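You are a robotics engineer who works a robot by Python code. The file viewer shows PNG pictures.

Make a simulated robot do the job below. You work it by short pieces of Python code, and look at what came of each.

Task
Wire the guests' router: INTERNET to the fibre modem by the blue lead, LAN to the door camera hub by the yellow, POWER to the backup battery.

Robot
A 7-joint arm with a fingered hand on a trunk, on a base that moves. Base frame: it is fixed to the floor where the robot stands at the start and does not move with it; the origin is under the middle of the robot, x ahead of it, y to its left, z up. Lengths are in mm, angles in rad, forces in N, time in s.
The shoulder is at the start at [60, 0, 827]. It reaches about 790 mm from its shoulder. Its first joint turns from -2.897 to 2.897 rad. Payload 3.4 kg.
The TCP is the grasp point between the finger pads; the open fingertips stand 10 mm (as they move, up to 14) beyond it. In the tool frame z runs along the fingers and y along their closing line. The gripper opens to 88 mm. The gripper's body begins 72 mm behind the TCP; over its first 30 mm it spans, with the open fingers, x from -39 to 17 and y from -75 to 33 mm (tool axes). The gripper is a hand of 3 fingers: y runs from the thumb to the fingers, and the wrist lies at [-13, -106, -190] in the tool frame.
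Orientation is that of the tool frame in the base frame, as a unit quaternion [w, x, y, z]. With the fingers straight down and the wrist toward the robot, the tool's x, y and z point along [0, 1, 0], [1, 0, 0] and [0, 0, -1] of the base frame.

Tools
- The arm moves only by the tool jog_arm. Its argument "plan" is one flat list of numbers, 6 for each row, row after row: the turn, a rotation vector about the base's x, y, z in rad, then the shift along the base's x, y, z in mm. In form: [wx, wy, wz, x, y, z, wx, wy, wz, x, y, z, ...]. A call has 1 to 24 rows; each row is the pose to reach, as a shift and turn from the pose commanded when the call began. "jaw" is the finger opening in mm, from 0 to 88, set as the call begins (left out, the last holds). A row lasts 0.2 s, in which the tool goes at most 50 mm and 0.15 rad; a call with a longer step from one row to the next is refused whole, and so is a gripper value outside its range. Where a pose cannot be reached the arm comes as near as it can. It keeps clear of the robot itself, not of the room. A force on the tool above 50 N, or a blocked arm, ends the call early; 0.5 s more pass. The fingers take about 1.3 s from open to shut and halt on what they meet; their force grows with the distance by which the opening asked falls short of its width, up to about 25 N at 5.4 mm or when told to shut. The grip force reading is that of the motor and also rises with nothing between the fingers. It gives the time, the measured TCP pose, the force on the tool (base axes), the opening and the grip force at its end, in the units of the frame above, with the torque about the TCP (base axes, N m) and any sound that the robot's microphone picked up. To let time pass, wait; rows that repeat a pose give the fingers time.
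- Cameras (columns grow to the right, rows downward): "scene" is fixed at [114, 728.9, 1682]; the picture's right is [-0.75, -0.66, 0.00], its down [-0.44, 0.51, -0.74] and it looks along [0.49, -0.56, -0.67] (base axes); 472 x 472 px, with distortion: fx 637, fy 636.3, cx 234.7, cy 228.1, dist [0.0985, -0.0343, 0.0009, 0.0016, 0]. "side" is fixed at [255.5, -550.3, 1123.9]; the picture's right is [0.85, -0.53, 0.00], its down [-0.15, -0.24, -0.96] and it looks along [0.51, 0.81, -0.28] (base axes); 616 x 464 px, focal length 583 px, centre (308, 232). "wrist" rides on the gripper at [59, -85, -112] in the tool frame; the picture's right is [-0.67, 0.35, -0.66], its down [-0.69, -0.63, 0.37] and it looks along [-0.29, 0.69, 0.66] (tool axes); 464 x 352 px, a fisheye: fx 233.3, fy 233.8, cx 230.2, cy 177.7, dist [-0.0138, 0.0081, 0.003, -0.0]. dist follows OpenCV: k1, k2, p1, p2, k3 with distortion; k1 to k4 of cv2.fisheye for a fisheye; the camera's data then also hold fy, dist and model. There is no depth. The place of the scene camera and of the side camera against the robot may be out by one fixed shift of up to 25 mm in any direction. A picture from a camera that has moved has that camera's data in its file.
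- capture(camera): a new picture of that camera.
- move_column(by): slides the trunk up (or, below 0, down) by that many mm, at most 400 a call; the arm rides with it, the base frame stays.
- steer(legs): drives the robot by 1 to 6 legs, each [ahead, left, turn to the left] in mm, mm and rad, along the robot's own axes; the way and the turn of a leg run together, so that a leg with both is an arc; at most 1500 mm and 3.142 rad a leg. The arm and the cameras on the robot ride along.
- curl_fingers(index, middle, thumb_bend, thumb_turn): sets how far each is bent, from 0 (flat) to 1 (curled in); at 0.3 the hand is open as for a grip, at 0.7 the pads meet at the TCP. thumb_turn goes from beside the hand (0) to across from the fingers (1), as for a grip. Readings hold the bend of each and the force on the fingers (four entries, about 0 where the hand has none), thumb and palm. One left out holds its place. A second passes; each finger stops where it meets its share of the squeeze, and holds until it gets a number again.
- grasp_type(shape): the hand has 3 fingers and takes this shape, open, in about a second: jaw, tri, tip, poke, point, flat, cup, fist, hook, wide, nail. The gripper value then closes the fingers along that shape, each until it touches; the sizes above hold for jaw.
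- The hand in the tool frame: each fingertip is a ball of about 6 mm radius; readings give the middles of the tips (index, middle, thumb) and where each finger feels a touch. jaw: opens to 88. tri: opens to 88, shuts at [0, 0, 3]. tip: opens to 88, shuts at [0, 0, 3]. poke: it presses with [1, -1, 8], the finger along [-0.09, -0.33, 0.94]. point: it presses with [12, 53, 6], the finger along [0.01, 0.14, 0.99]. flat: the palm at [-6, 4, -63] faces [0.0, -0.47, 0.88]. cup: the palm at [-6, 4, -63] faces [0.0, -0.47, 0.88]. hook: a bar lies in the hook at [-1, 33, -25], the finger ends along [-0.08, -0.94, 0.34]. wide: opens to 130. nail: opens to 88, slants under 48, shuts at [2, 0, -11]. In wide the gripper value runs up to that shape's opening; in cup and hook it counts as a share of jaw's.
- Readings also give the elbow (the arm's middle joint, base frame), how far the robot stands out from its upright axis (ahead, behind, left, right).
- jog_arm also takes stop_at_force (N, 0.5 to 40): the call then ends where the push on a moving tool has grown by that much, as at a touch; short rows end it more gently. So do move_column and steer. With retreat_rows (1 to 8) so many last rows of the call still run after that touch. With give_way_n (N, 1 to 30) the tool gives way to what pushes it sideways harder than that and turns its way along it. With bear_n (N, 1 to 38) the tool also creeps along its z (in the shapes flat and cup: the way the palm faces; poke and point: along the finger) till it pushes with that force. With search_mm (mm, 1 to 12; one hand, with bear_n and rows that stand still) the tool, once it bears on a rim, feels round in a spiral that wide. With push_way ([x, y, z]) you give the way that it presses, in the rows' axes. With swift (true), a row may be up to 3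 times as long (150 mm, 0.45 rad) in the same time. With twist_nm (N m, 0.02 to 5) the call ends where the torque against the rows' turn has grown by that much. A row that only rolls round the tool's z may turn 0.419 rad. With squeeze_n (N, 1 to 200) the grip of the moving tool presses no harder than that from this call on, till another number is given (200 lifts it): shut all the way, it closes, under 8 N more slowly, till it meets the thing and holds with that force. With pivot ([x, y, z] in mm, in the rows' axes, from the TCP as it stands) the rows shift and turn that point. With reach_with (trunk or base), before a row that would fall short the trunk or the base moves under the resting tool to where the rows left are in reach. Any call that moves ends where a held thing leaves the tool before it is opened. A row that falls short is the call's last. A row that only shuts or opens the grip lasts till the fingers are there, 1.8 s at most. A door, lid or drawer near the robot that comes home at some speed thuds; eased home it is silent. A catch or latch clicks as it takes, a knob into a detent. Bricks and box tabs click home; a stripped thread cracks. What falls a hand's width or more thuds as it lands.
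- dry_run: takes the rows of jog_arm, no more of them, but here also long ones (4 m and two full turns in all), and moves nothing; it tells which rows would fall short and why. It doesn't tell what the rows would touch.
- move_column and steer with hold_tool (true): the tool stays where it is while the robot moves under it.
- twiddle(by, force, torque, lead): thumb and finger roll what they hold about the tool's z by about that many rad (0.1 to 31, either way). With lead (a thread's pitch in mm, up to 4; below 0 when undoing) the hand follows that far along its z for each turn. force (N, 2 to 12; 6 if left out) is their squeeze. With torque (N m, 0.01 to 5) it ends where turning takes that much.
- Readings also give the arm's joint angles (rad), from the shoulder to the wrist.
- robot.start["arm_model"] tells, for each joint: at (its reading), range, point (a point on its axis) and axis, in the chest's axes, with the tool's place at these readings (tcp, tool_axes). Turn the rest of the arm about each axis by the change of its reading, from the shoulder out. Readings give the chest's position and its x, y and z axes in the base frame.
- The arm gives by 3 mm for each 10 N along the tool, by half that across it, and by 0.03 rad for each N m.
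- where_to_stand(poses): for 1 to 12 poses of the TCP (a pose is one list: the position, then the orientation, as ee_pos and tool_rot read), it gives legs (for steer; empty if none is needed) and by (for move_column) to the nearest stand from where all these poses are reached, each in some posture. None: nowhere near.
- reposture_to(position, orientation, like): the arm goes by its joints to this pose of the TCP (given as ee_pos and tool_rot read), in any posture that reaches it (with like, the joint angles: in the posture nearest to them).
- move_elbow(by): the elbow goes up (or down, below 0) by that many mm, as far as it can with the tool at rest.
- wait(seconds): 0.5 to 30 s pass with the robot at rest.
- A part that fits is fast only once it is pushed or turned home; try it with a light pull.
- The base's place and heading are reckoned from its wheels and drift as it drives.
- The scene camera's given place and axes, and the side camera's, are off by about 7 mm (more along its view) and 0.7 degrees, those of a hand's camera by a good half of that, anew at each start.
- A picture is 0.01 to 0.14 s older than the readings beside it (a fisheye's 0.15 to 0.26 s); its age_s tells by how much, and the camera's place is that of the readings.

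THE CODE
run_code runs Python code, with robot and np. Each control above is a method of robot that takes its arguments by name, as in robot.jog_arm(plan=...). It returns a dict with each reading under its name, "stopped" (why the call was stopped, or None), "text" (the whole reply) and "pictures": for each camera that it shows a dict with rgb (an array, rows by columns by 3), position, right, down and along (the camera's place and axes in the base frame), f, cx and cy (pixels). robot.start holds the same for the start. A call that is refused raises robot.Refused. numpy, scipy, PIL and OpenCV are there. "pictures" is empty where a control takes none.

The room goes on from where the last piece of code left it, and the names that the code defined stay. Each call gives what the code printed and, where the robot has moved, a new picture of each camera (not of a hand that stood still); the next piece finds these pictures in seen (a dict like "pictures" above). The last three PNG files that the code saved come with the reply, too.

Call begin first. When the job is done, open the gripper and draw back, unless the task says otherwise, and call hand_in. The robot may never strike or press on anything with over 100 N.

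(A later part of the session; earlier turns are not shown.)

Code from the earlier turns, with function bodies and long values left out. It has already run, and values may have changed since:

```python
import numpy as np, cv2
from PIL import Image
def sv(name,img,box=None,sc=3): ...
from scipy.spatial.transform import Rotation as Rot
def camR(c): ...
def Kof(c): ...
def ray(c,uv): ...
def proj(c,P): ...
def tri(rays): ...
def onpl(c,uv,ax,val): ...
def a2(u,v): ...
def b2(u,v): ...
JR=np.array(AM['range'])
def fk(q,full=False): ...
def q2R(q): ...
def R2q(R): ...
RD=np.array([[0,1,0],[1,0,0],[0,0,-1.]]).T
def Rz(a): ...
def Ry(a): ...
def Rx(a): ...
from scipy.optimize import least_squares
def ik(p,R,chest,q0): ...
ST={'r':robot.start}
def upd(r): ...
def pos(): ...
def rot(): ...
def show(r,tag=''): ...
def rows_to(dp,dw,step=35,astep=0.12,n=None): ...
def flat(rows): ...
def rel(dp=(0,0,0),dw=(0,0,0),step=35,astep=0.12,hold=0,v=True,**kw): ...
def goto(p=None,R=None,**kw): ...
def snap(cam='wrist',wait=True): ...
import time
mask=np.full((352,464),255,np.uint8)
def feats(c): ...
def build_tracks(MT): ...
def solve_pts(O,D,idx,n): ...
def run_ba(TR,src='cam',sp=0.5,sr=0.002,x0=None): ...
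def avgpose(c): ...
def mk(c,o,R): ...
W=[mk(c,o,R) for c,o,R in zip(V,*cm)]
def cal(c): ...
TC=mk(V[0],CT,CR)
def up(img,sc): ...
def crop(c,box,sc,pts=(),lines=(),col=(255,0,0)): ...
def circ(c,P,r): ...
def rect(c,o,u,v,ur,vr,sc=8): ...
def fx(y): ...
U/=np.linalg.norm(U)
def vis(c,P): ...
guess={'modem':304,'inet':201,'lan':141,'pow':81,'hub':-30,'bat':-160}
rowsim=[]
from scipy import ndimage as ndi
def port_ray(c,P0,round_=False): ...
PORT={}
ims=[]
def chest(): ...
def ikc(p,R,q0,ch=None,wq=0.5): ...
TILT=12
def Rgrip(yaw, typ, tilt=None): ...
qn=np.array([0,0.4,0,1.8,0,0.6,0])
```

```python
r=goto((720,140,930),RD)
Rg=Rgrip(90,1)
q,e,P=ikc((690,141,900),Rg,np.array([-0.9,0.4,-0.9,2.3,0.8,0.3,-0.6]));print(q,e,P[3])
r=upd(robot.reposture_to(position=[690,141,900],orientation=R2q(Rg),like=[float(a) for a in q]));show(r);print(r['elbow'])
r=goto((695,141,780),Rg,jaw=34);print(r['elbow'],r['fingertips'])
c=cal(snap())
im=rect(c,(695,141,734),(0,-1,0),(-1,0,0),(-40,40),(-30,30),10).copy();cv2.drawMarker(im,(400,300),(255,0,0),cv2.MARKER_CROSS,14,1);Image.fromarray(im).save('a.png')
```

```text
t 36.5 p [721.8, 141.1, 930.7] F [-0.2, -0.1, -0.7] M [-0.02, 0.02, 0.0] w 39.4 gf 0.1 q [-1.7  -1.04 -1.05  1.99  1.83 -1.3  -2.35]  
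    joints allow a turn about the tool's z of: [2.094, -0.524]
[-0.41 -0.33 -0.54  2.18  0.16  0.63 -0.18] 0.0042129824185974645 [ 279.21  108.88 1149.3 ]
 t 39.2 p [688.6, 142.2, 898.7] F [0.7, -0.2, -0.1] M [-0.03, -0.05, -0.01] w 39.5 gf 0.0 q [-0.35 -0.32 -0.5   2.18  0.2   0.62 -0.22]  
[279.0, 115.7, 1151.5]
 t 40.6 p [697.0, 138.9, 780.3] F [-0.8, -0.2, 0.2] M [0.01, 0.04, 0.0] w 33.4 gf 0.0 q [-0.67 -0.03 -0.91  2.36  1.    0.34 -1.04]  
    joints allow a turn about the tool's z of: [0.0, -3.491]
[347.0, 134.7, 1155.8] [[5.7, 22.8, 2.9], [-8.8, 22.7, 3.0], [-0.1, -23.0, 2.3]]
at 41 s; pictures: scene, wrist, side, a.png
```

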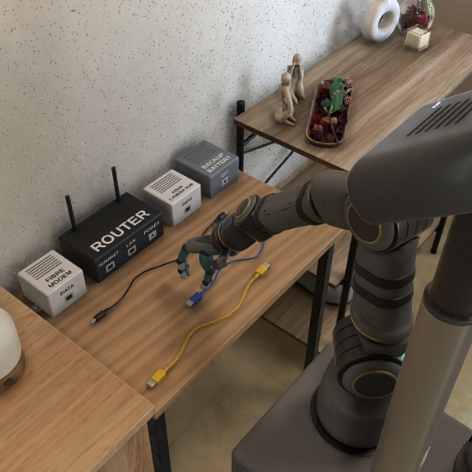

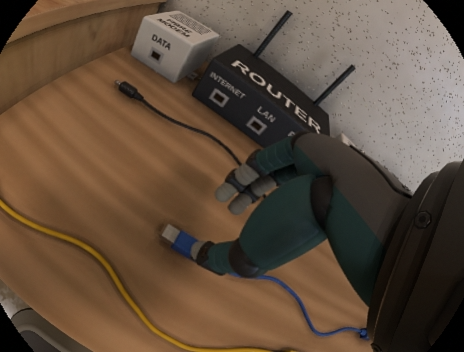

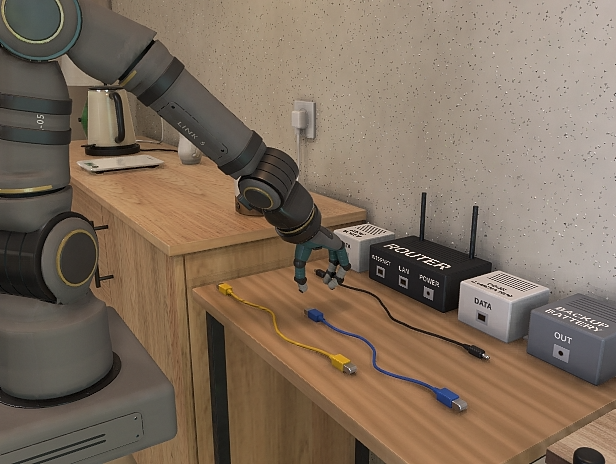

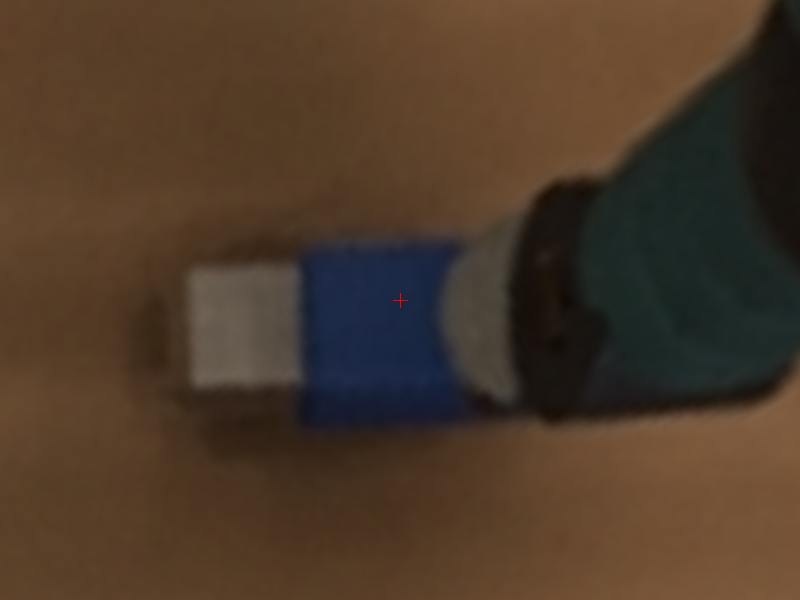

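```python
W.append(c)
def pixrays(c,box,ss):
    us=box[0]-.5+(np.arange((box[2]-box[0])*ss)+.5)/ss;vs=box[1]-.5+(np.arange((box[3]-box[1])*ss)+.5)/ss
    Uu,Vv=np.meshgrid(us,vs);p=np.c_[Uu.ravel(),Vv.ravel()].reshape(-1,1,2)
    if c.get('model')=='fisheye': n=cv2.fisheye.undistortPoints(p,Kof(c),np.array(c['dist'],float)).reshape(-1,2)
    else: n=cv2.undistortPoints(p,Kof(c),np.array(c.get('dist',np.zeros(5)),float)).reshape(-1,2)
    d=np.c_[n,np.ones(len(n))]@camR(c).T;return d/np.linalg.norm(d,axis=1)[:,None],Uu.shape
def hitbox(o,d,lo,hi):
    t1=(np.array(lo)-o)/d;t2=(np.array(hi)-o)/d;tn=np.minimum(t1,t2);tf=np.maximum(t1,t2).min(1)
    ax=tn.argmax(1);t=tn.max(1);return np.where(t<tf,t,np.inf),ax
def hitcyl(o,d,x0,x1,r):
    a=d[:,1]**2+d[:,2]**2;b=o[1]*d[:,1]+o[2]*d[:,2];cc=o[1]**2+o[2]**2-r*r;D=b*b-a*cc;sq=np.sqrt(np.maximum(D,0))
    ta,tb=(-b-sq)/a,(-b+sq)/a;t1=(x0-o[0])/d[:,0];t2=(x1-o[0])/d[:,0];tn=np.maximum(ta,np.minimum(t1,t2));tf=np.minimum(tb,np.maximum(t1,t2))
    return np.where((D>0)&(tn<tf),tn,np.inf),np.where(ta>=tn,1,0)
def classes(o,d,dim):
    L,Wd,H,l,w,h=dim[:6]
    if len(dim)==6: parts=[hitbox(o,d,(-L,-Wd/2,-H/2),(0,Wd/2,H/2)),hitbox(o,d,(0,-w/2,-h/2),(l,w/2,h/2))]
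    else: parts=[hitcyl(o,d,-L,0,Wd/2) if dim[6]==1 else hitbox(o,d,(-L,-Wd/2,-H/2),(0,Wd/2,H/2)),hitcyl(o,d,0,l,w/2)]
    parts.append(hitcyl(o,d,-L-10,-L,3.3))
    T=np.array([p[0] for p in parts]);k=T.argmin(0);ax=np.array([p[1] for p in parts])[k,np.arange(len(k))]
    return np.where(np.isfinite(T.min(0)),1+3*k+ax,0)
def wire(p,R,dim):
    L,Wd,H,l,w,h=dim[:6];out=[]
    for j,(x0,x1,a,b) in enumerate([(-L,0,Wd/2,H/2),(0,l,w/2,h/2)]):
        if len(dim)>6 and (j==1 or dim[6]==1):
            t=np.linspace(0,2*np.pi,25);ring=np.c_[a*np.cos(t),a*np.sin(t)]
            for x in (x0,x1): out.append(np.c_[np.full(25,x),ring])
            out.append(np.array([[x0,0,0],[x1,0,0]]))
        else:
            ring=np.array([(a,b),(-a,b),(-a,-b),(a,-b),(a,b)])
            for x in (x0,x1): out.append(np.c_[np.full(5,x),ring])
            for q in ring[:4]: out.append(np.array([[x0,*q],[x1,*q]]))
    return [p+o@R.T for o in out]
class PV:
    def __init__(s,c,p,R,dim,excl=None,ss=4,marg=3,xmin=None):
        L,Wd,H,l,w,h=dim[:6];x0=-L-3 if xmin is None else xmin
        cor=np.array([[x,y,z] for x in (x0,l) for y in (-Wd/2,Wd/2) for z in (-H/2,H/2)])@R.T+p
        u=proj(c,cor);s.box=b=[int(max(0,u[:,0].min()-marg-2)),int(max(0,u[:,1].min()-marg-2)),int(min(c['rgb'].shape[1],u[:,0].max()+marg+3)),int(min(c['rgb'].shape[0],u[:,1].max()+marg+3))]
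        s.c=c;s.ss=ss;s.d,s.sh=pixrays(c,b,ss);s.im=np.asarray(c['rgb'],float)[b[1]:b[3],b[0]:b[2]]
        m=np.zeros(s.im.shape[:2],np.uint8);cv2.fillConvexPoly(m,cv2.convexHull(np.round(u-b[:2]).astype(np.int32)),1);m=cv2.dilate(m,cv2.getStructuringElement(cv2.MORPH_ELLIPSE,(2*marg+1,2*marg+1)))>0
        if excl is not None: m&=~excl[b[1]:b[3],b[0]:b[2]]
        s.m=m;Y,X=np.indices(m.shape);s.X=(X/m.shape[1]-.5)[m];s.Y=(Y/m.shape[0]-.5)[m]
        I=s.im[m];S=I.sum(1,keepdims=True)+30
        s.t=np.c_[I[:,0:1]/S*3,I[:,2:3]/S*3,0.35*np.log(S)]
    def res(s,p,R,dim):
        k=classes(R.T@(s.c['position']-p),s.d@R,dim).reshape(s.sh);A=[]
        for j in range(10):
            a=(k==j).astype(np.float32)
            if a.any(): a=cv2.GaussianBlur(a,(0,0),0.6*s.ss);a=cv2.resize(a,s.m.shape[::-1],interpolation=cv2.INTER_AREA)[s.m];A.append(a)
            if j==0: A+=[a*s.X,a*s.Y]
        A=np.array(A).T;co=np.linalg.solve(A.T@A+1e-3*np.eye(A.shape[1]),A.T@s.t);return (A@co-s.t).ravel()
def lsq(f,x0,steps,n=12):
    x=np.array(x0,float);steps=np.array(steps,float);r=f(x);lam=0.01
    for it in range(n):
        J=np.array([(f(x+np.eye(len(x))[i]*steps[i])-f(x-np.eye(len(x))[i]*steps[i]))/2 for i in range(len(x))]).T
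        H=J.T@J;ok=False
        for k in range(5):
            dx=-np.linalg.solve(H+lam*np.diag(np.diag(H))+1e-9*np.eye(len(x)),J.T@r);r2=f(x+dx*steps)
            if r2@r2<r@r: x=x+dx*steps;r=r2;lam/=3;ok=True;break
            lam*=8
        if not ok or np.abs(dx).max()<0.05: break
    return x,r@r
def handmask(c):
    m=np.zeros((352,464),np.uint8)
    cv2.fillPoly(m,[np.array([(183,242),(210,238),(236,236),(240,215),(212,205),(212,180),(245,145),(300,122),(350,135),(420,178),(464,150),(464,352),(355,352),(355,300),(325,255),(255,283),(205,280),(184,265)])],1);return m>0
DIM=[23.5,15,12,12,12,8]
p0=np.array([696.,151,728.5]);R0=Rz(90)
pvs=[PV(W[i],p0,R0,DIM,handmask(c)) for i in (1,10,5,9,13)]
t0=time.time()
f=lambda x:np.concatenate([v.res(x[:3],Rz(x[3]),x[4:]) for v in pvs])
x,e=lsq(f,[*p0,90,*DIM],[.3,.3,.3,1,.4,.4,.4,.4,.4,.4]);print(x,e,time.time()-t0)
def tiles(ims,n=3):
    h=max(i.shape[0] for i in ims);w=max(i.shape[1] for i in ims);ims=[np.pad(i,((0,h-i.shape[0]),(0,w-i.shape[1]),(0,0))) for i in ims]
    while len(ims)%n: ims.append(ims[0]*0)
    return np.vstack([np.hstack(ims[i:i+n]) for i in range(0,len(ims),n)])
Image.fromarray(tiles([crop(v.c,v.box,9,[],wire(x[:3],Rz(x[3]),x[4:]),(0,255,0)) for v in pvs])).save('a.png')
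```

```text
[694.65 150.7  727.42  92.08  23.11  14.46  10.91  11.84  12.86   5.72] 45.029747822077425 15.768470525741577
at 41 s; pictures: a.png
```

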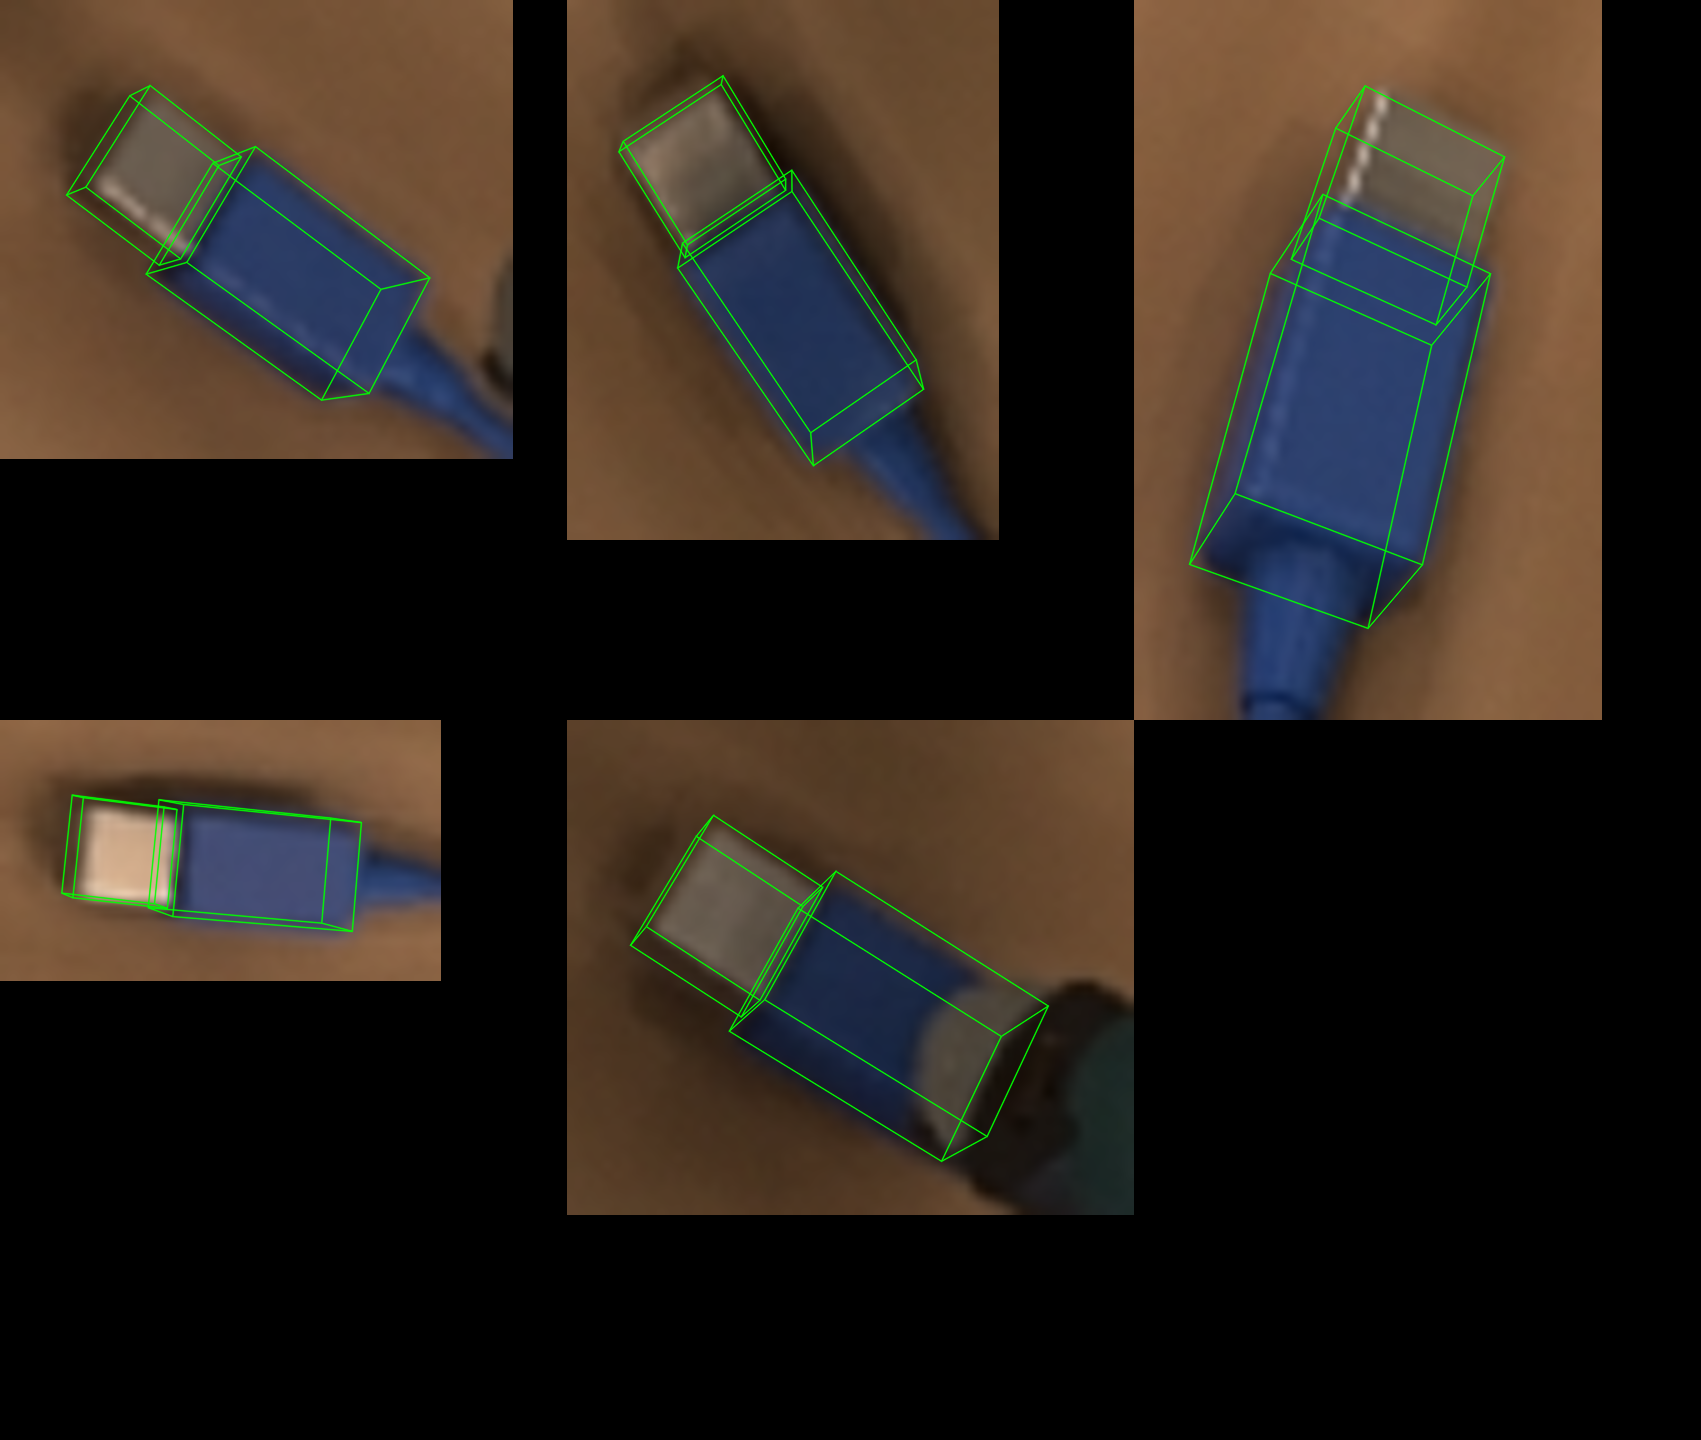

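```python
DIM=[23,14.5,11.3,12,12,8]
def hd(yaw): return np.array([np.cos(np.radians(yaw)),np.sin(np.radians(yaw)),0])
def fine(p,R,tol=0.7,n=3,**kw):
    for i in range(n):
        r=goto(p,R,v=False,**kw)
        if r['stopped']: break
        upd(robot.wait(seconds=0.5))
        if np.linalg.norm(pos()-p)<tol and Rot.from_matrix(R@rot().T).magnitude()<0.006: break
    show(ST['r'],'fine');return r
pf=np.array([694.7,150.7,727.6]);yaw=91.5
Rg=Rgrip(yaw,1);pg=pf-13*hd(yaw);pg[2]=742
fine(pg,Rg)
r=rel((0,0,-13),step=2,stop_at_force=2.5);print(r['finger forces'],r['fingertips'])
c=cal(snap());show(ST['r']);print(c['p'])
Image.fromarray(crop(c,(170,170,270,270),9,[],wire(pf,Rz(yaw),DIM),(0,255,0))).save('a.png')
```

```text
fine t 44.9 p [694.7, 136.5, 741.0] F [0.1, 0.4, 0.5] M [0.04, 0.0, 0.02] w 33.4 gf 0.0 q [-0.71  0.17 -0.98  2.39  1.52  0.44 -1.53]  
    mean force: [0.21, 0.04, -0.36]
 t 46.8 p [696.1, 136.9, 733.0] F [0.4, -0.7, 1.0] M [-0.04, -0.01, 0.02] w 33.5 gf 0.0 q [-0.69  0.22 -0.96  2.39  1.61  0.47 -1.6 ] STOP stopped in row 7: the force on the tool changed by as much as was asked; the commanded pose now lies on the row's line, as far along as the tool got
    touch: [-, [-13.1, 21.0, 10.5], -] | joints allow a turn about the tool's z of: [0.175, -3.665] | stopped in row 7: the force on the tool changed by as much as was asked; the commanded pose now lies on the row's line, as far along as the tool got
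[0.0, 1.1, 0.0, 0.1, 0.1, 0.0] [[5.7, 22.8, 2.9], [-8.8, 22.7, 3.0], [-0.1, -23.0, 2.3]]
 t 47.3 p [696.1, 136.9, 733.3] F [-0.7, -1.5, 1.9] M [-0.08, -0.06, -0.03] w 33.8 gf 0.0 q [-0.69  0.22 -0.96  2.39  1.61  0.47 -1.6 ]  
    mean force: [0.14, -0.1, 1.55] | touch: [-, [-13.8, 22.0, 10.1], -]
[695.05 137.78 732.54]
at 47 s; pictures: scene, wrist, side, a.png
```

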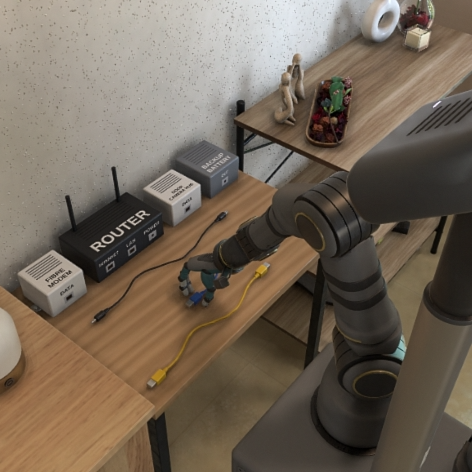

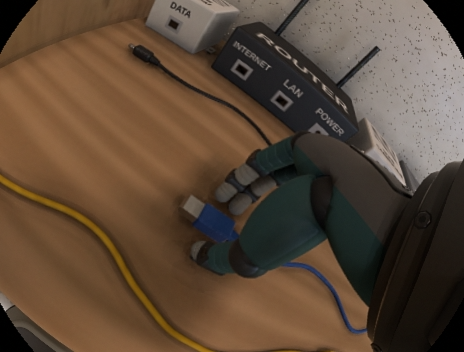

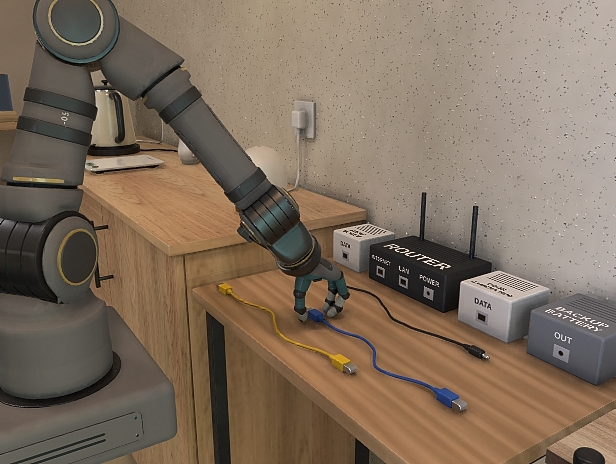

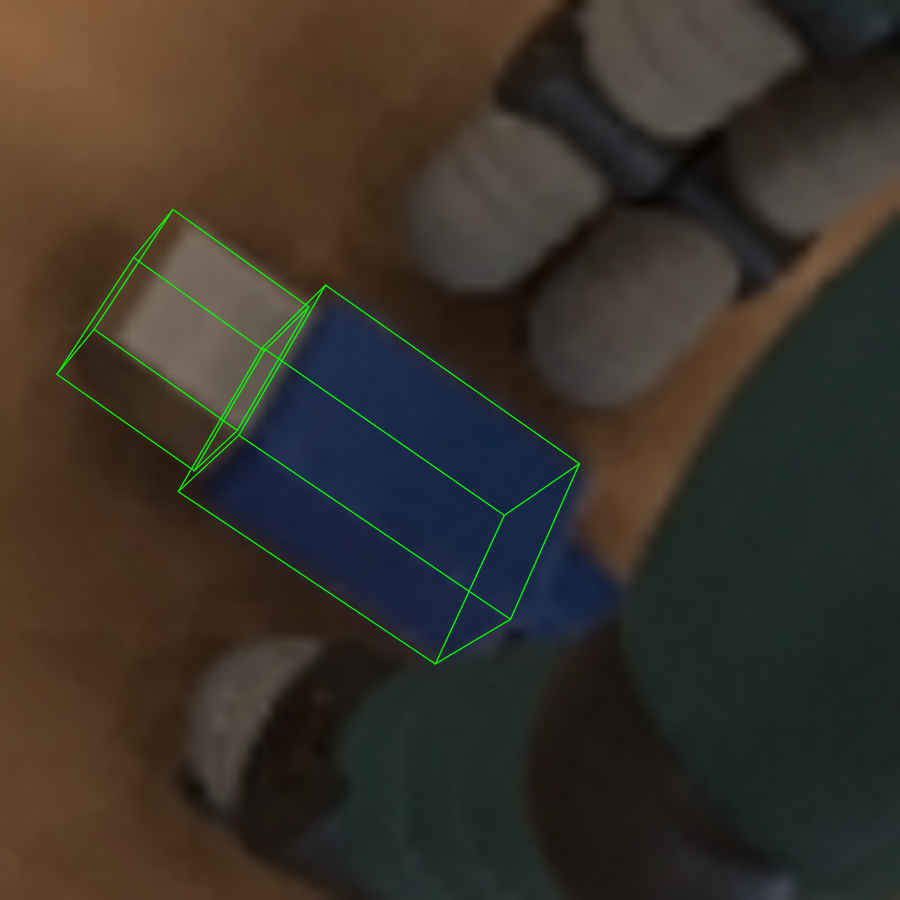

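```python
TILT=9
dw=Rot.from_matrix(Rgrip(91.5,1)@Rgrip(91.5,1,12).T).as_rotvec()
r=rel((0,-1.0,0.3),dw,hold=2)
r=rel(hold=4,jaw=19);print(r['finger forces'],r['fingertips'])
r=rel(hold=6,jaw=0);print(r['finger forces'],r['fingertips'])
def toolcam(c): 
    d=dict(TC);d['rgb']=c['rgb'];return d
def Rin(typ,tilt=None): return Rgrip(0,typ,tilt).T
c=cal(snap());print(c['p'])
pin=Rin(1)@np.array([13,0,-5.3])
Image.fromarray(crop(toolcam(c),(170,170,270,270),9,[],wire(pin,Rin(1),DIM),(0,255,0))).save('a.png')
```

```text
t 48.3 p [695.0, 137.3, 732.5] F [0.4, 0.1, -0.8] M [0.01, 0.0, 0.0] w 33.9 gf 0.1 q [-0.72  0.19 -0.96  2.4   1.62  0.4  -1.63]  
    mean force: [0.05, 0.19, 0.88] | joints allow a turn about the tool's z of: [0.175, -3.665]
 t 50.1 p [695.0, 137.4, 732.3] F [-0.6, 0.5, 0.0] M [0.03, 0.0, 0.01] w 18.4 gf 0.1 q [-0.72  0.19 -0.96  2.4   1.62  0.4  -1.62]  
    mean force: [0.14, -0.04, 0.0] | joints allow a turn about the tool's z of: [0.175, -3.665]
[0.1, 0.0, 0.1, 0.1, 0.0, 0.0] [[4.8, 15.6, 3.4], [-9.4, 16.4, 3.0], [-0.4, -15.4, 2.8]]
 t 51.9 p [695.0, 137.4, 732.3] F [0.0, 0.1, -0.3] M [-0.01, 0.0, -0.01] w 7.7 gf 25.3 q [-0.72  0.19 -0.96  2.4   1.62  0.4  -1.62]  
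    mean force: [-0.06, 0.05, 0.19] | touch: [[7.7, 8.4, 3.4], [-10.0, 7.7, 3.6], [1.1, -7.0, 3.6]] | joints allow a turn about the tool's z of: [0.175, -3.665]
[15.3, 10.3, 0.1, 0.0, 25.6, 0.1] [[7.3, 10.5, 3.3], [-10.0, 11.3, 3.1], [0.7, -10.1, 2.1]]
[694.41 137.84 731.9 ]
at 53 s; pictures: scene, wrist, side, a.png
```

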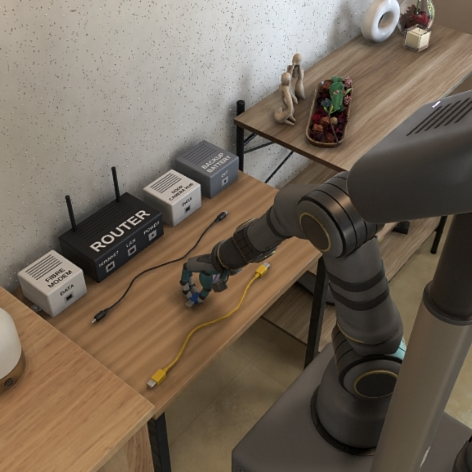

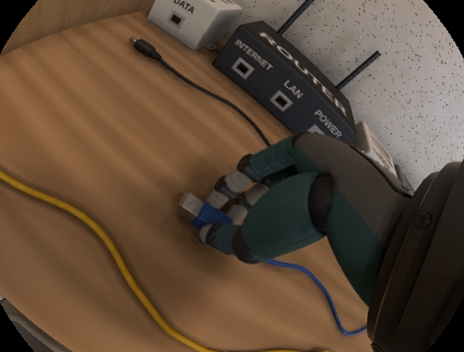

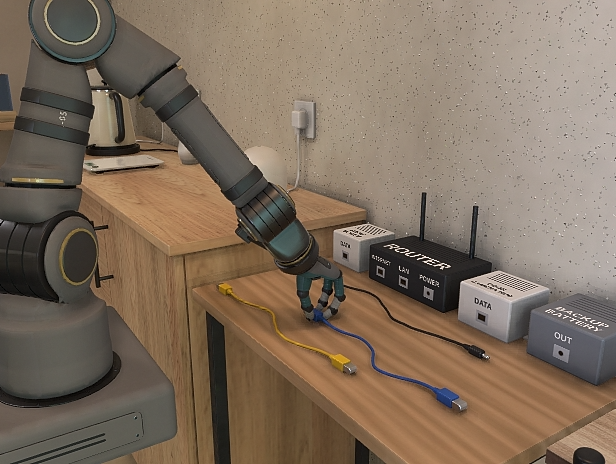

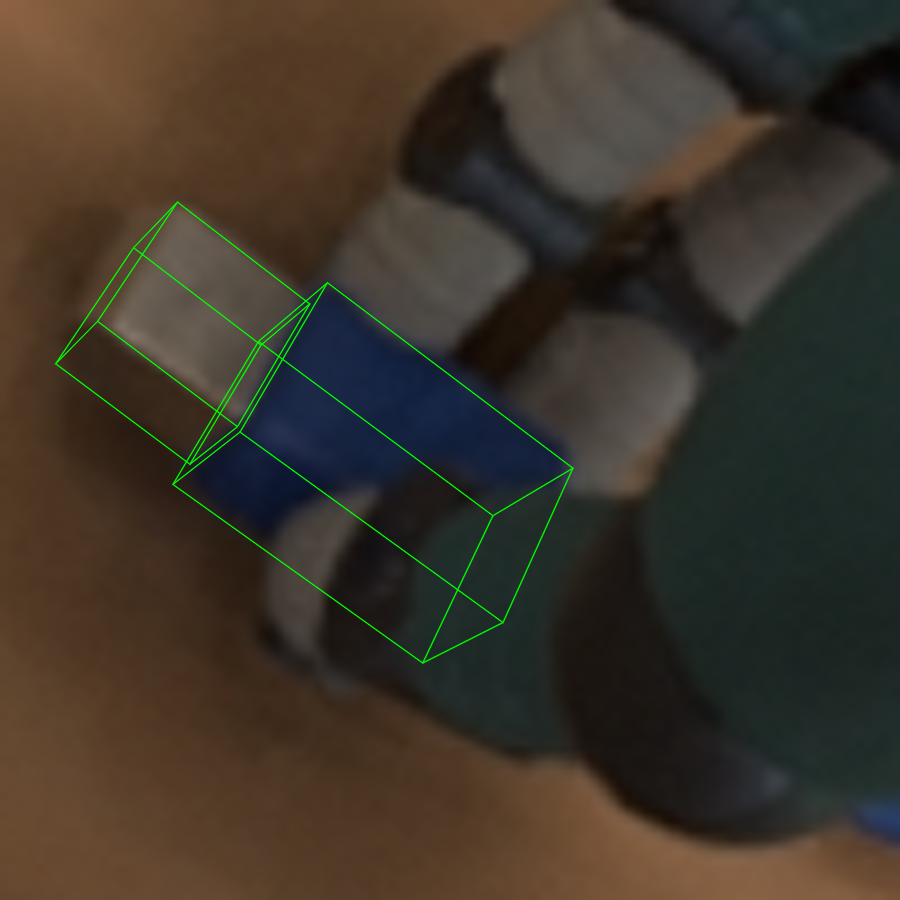

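```python
r=rel((0,0,25),step=8);c1=snap();print(r['finger forces'],r['fingertips'])
r=goto((735,230,770),Rgrip(65,1),step=20,astep=0.08);c2=snap();print(r['finger forces'],r['fingertips'],r['elbow'])
Image.fromarray(tiles([crop(toolcam(cc),(170,170,270,270),8,[],wire(pin,Rin(1),DIM)*k,(0,255,0)) for k in (0,1) for cc in (c1,c2)],2)).save('a.png')
```

```text
t 53.8 p [696.2, 136.4, 755.9] F [0.5, 0.4, 0.3] M [0.02, 0.02, 0.02] w 8.0 gf 24.5 q [-0.77  0.07 -1.    2.39  1.3   0.33 -1.35]  
    touch: [[4.1, 9.3, 3.3], [-7.2, 6.2, 2.8], [2.3, -7.3, 3.8]] | joints allow a turn about the tool's z of: [0.0, -3.665]
[16.9, 8.3, 0.1, 0.0, 25.2, 0.0] [[4.6, 11.1, 2.9], [-8.7, 8.8, 2.9], [3.2, -10.7, 3.1]]
 t 57.0 p [734.2, 228.3, 770.8] F [-0.2, 0.1, -0.1] M [0.02, 0.0, 0.01] w 7.6 gf 24.9 q [-1.55  0.49 -1.41  2.23  0.64  0.26  0.24]  
    touch: [[5.7, 7.6, 3.3], [-9.3, 7.6, 3.6], [0.1, -7.0, 3.5]] | joints allow a turn about the tool's z of: [2.967, -0.175]
[15.6, 8.8, 0.0, 0.0, 24.4, 0.0] [[6.3, 10.2, 3.2], [-9.3, 10.9, 2.9], [0.0, -10.2, 2.0]] [357.2, 277.0, 1120.8]
at 58 s; pictures: scene, wrist, side, a.png
```

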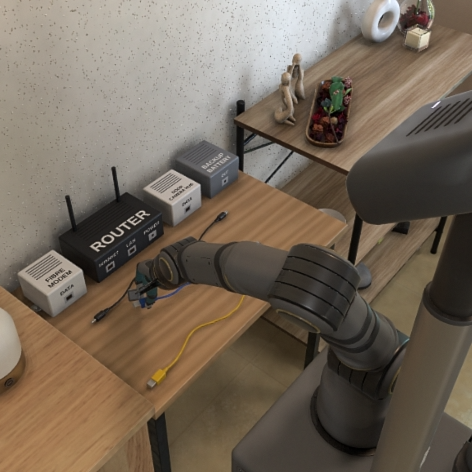

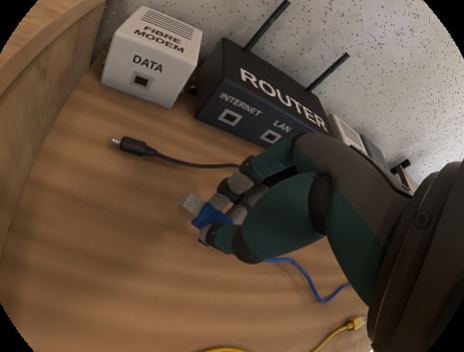

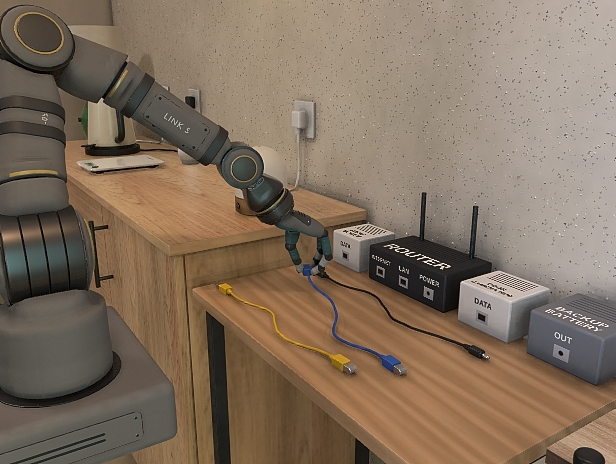

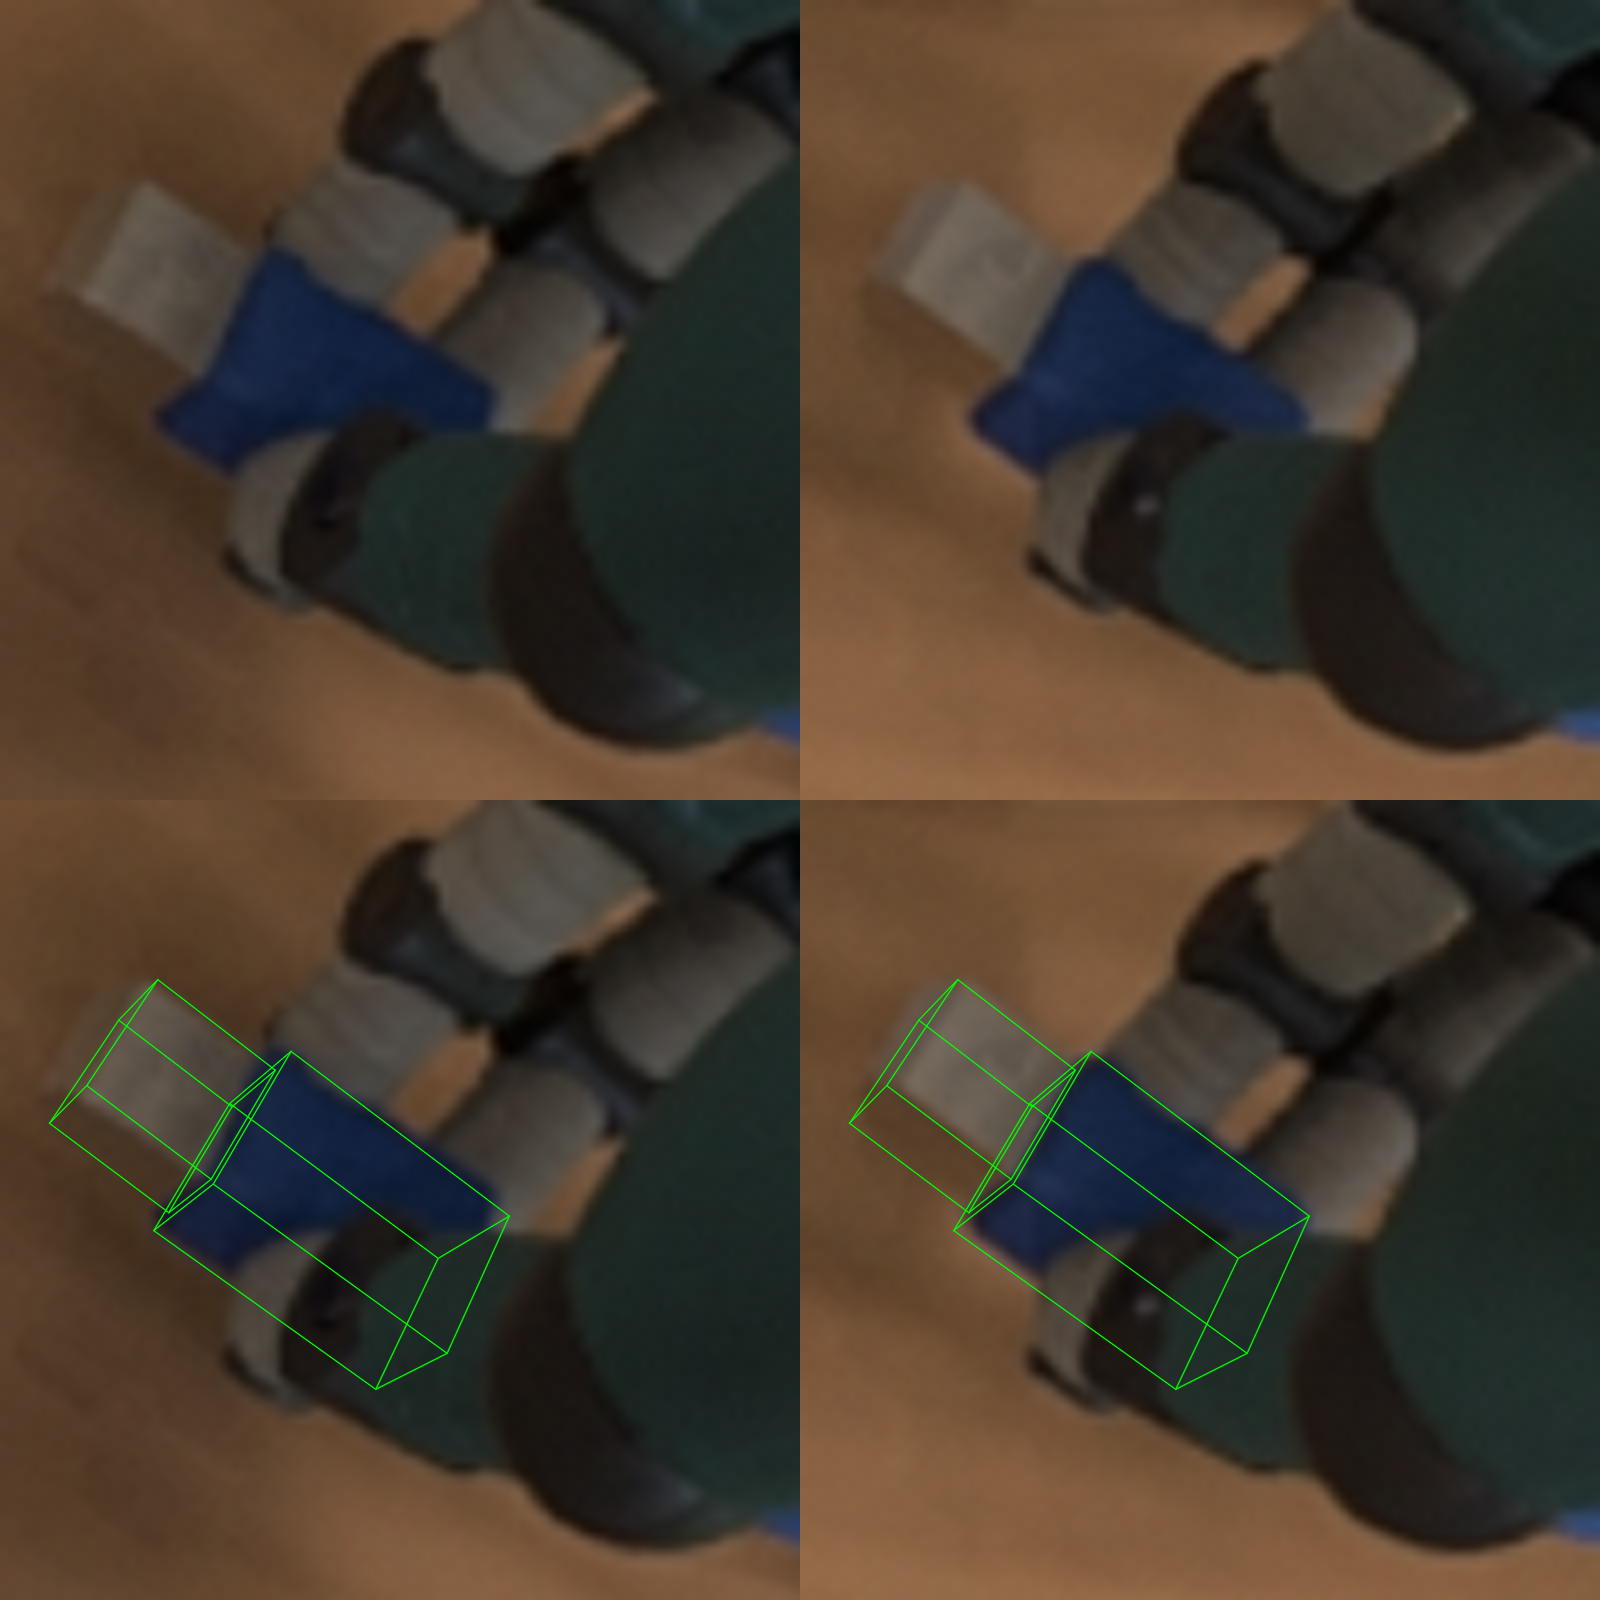

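```python
cs=[]
for i in range(4):
    cc=snap();cs.append(cc);print(ST['r']['fingertips'],ST['r']['finger forces'])
def exmask(polys):
    m=np.zeros((352,464),np.uint8)
    for p in polys: cv2.fillPoly(m,[np.round(np.array(p)).astype(np.int32)],1)
    return m>0
def c8(pts,o=(170,170),sc=8): return [((u+.5)/sc-.5+o[0],(v+.5)/sc-.5+o[1]) for u,v in pts]
EXL=exmask([c8([(225,480),(290,425),(380,400),(440,425),(800,425),(800,800),(200,800)]),c8([(250,225),(300,240),(360,295),(520,385),(520,430),(800,430),(800,0),(340,0)])])
def Rpl(typ,y,pch,rl): return Rin(typ)@Rz(y)@Ry(-pch)@Rx(rl)
def fit_in(cc,typ,x0,ex,dim=None,prior=(3,1.0,2,3,20,8),w=0.35):
    dim=dim or DIM;x0=np.array(x0,float)
    P=lambda x:(Rin(typ)@x[:3],Rpl(typ,*x[3:]))
    v=PV(toolcam(cc),*P(x0),dim,ex,ss=4)
    f=lambda x:np.r_[v.res(*P(x),dim),w*(x-x0)/np.array(prior)]
    x,e=lsq(f,x0,[.3,.3,.3,1.5,2,2]);return x,e,P(x)
ims=[]
for cc in (c1,cs[0],cs[3]):
    x,e,(pp,RR)=fit_in(cc,1,[13,0.3,-3,0,10,0],EXL,w=0.15);print(x,e)
    ims+=[crop(toolcam(cc),(170,180,250,250),8),crop(toolcam(cc),(170,180,250,250),8,[],wire(pp,RR,DIM),(0,255,0))]
Image.fromarray(tiles(ims,2)).save('a.png')
sd=snap('side');sv('b.png',sd['rgb'],(270,230,400,380),7)
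```

```text
[[6.3, 10.2, 3.2], [-9.3, 10.9, 2.9], [0.0, -10.2, 2.0]] [15.7, 8.9, 0.1, 0.0, 24.3, 0.0]
[[6.3, 10.2, 3.2], [-7.7, 11.1, 3.1], [0.8, -9.6, 3.0]] [15.1, 9.1, 0.0, 0.1, 24.0, 0.0]
[[6.3, 10.2, 3.2], [-7.7, 11.1, 3.1], [0.8, -9.6, 3.0]] [15.0, 9.2, 0.1, 0.0, 24.0, 0.0]
[[6.3, 10.2, 3.2], [-7.7, 11.1, 3.1], [0.8, -9.6, 3.0]] [15.0, 9.0, 0.1, 0.0, 24.0, 0.1]
[13.57 -1.59 -7.78  4.07 -0.05 -5.83] 7.485549147972045
[12.26 -2.77 -8.42  0.38 -0.34 -6.99] 8.849224719982603
[12.71 -2.96 -8.61 -0.4  -0.61 -5.5 ] 10.057155876764181
at 60 s; pictures: scene, wrist, side, a.png, b.png
```

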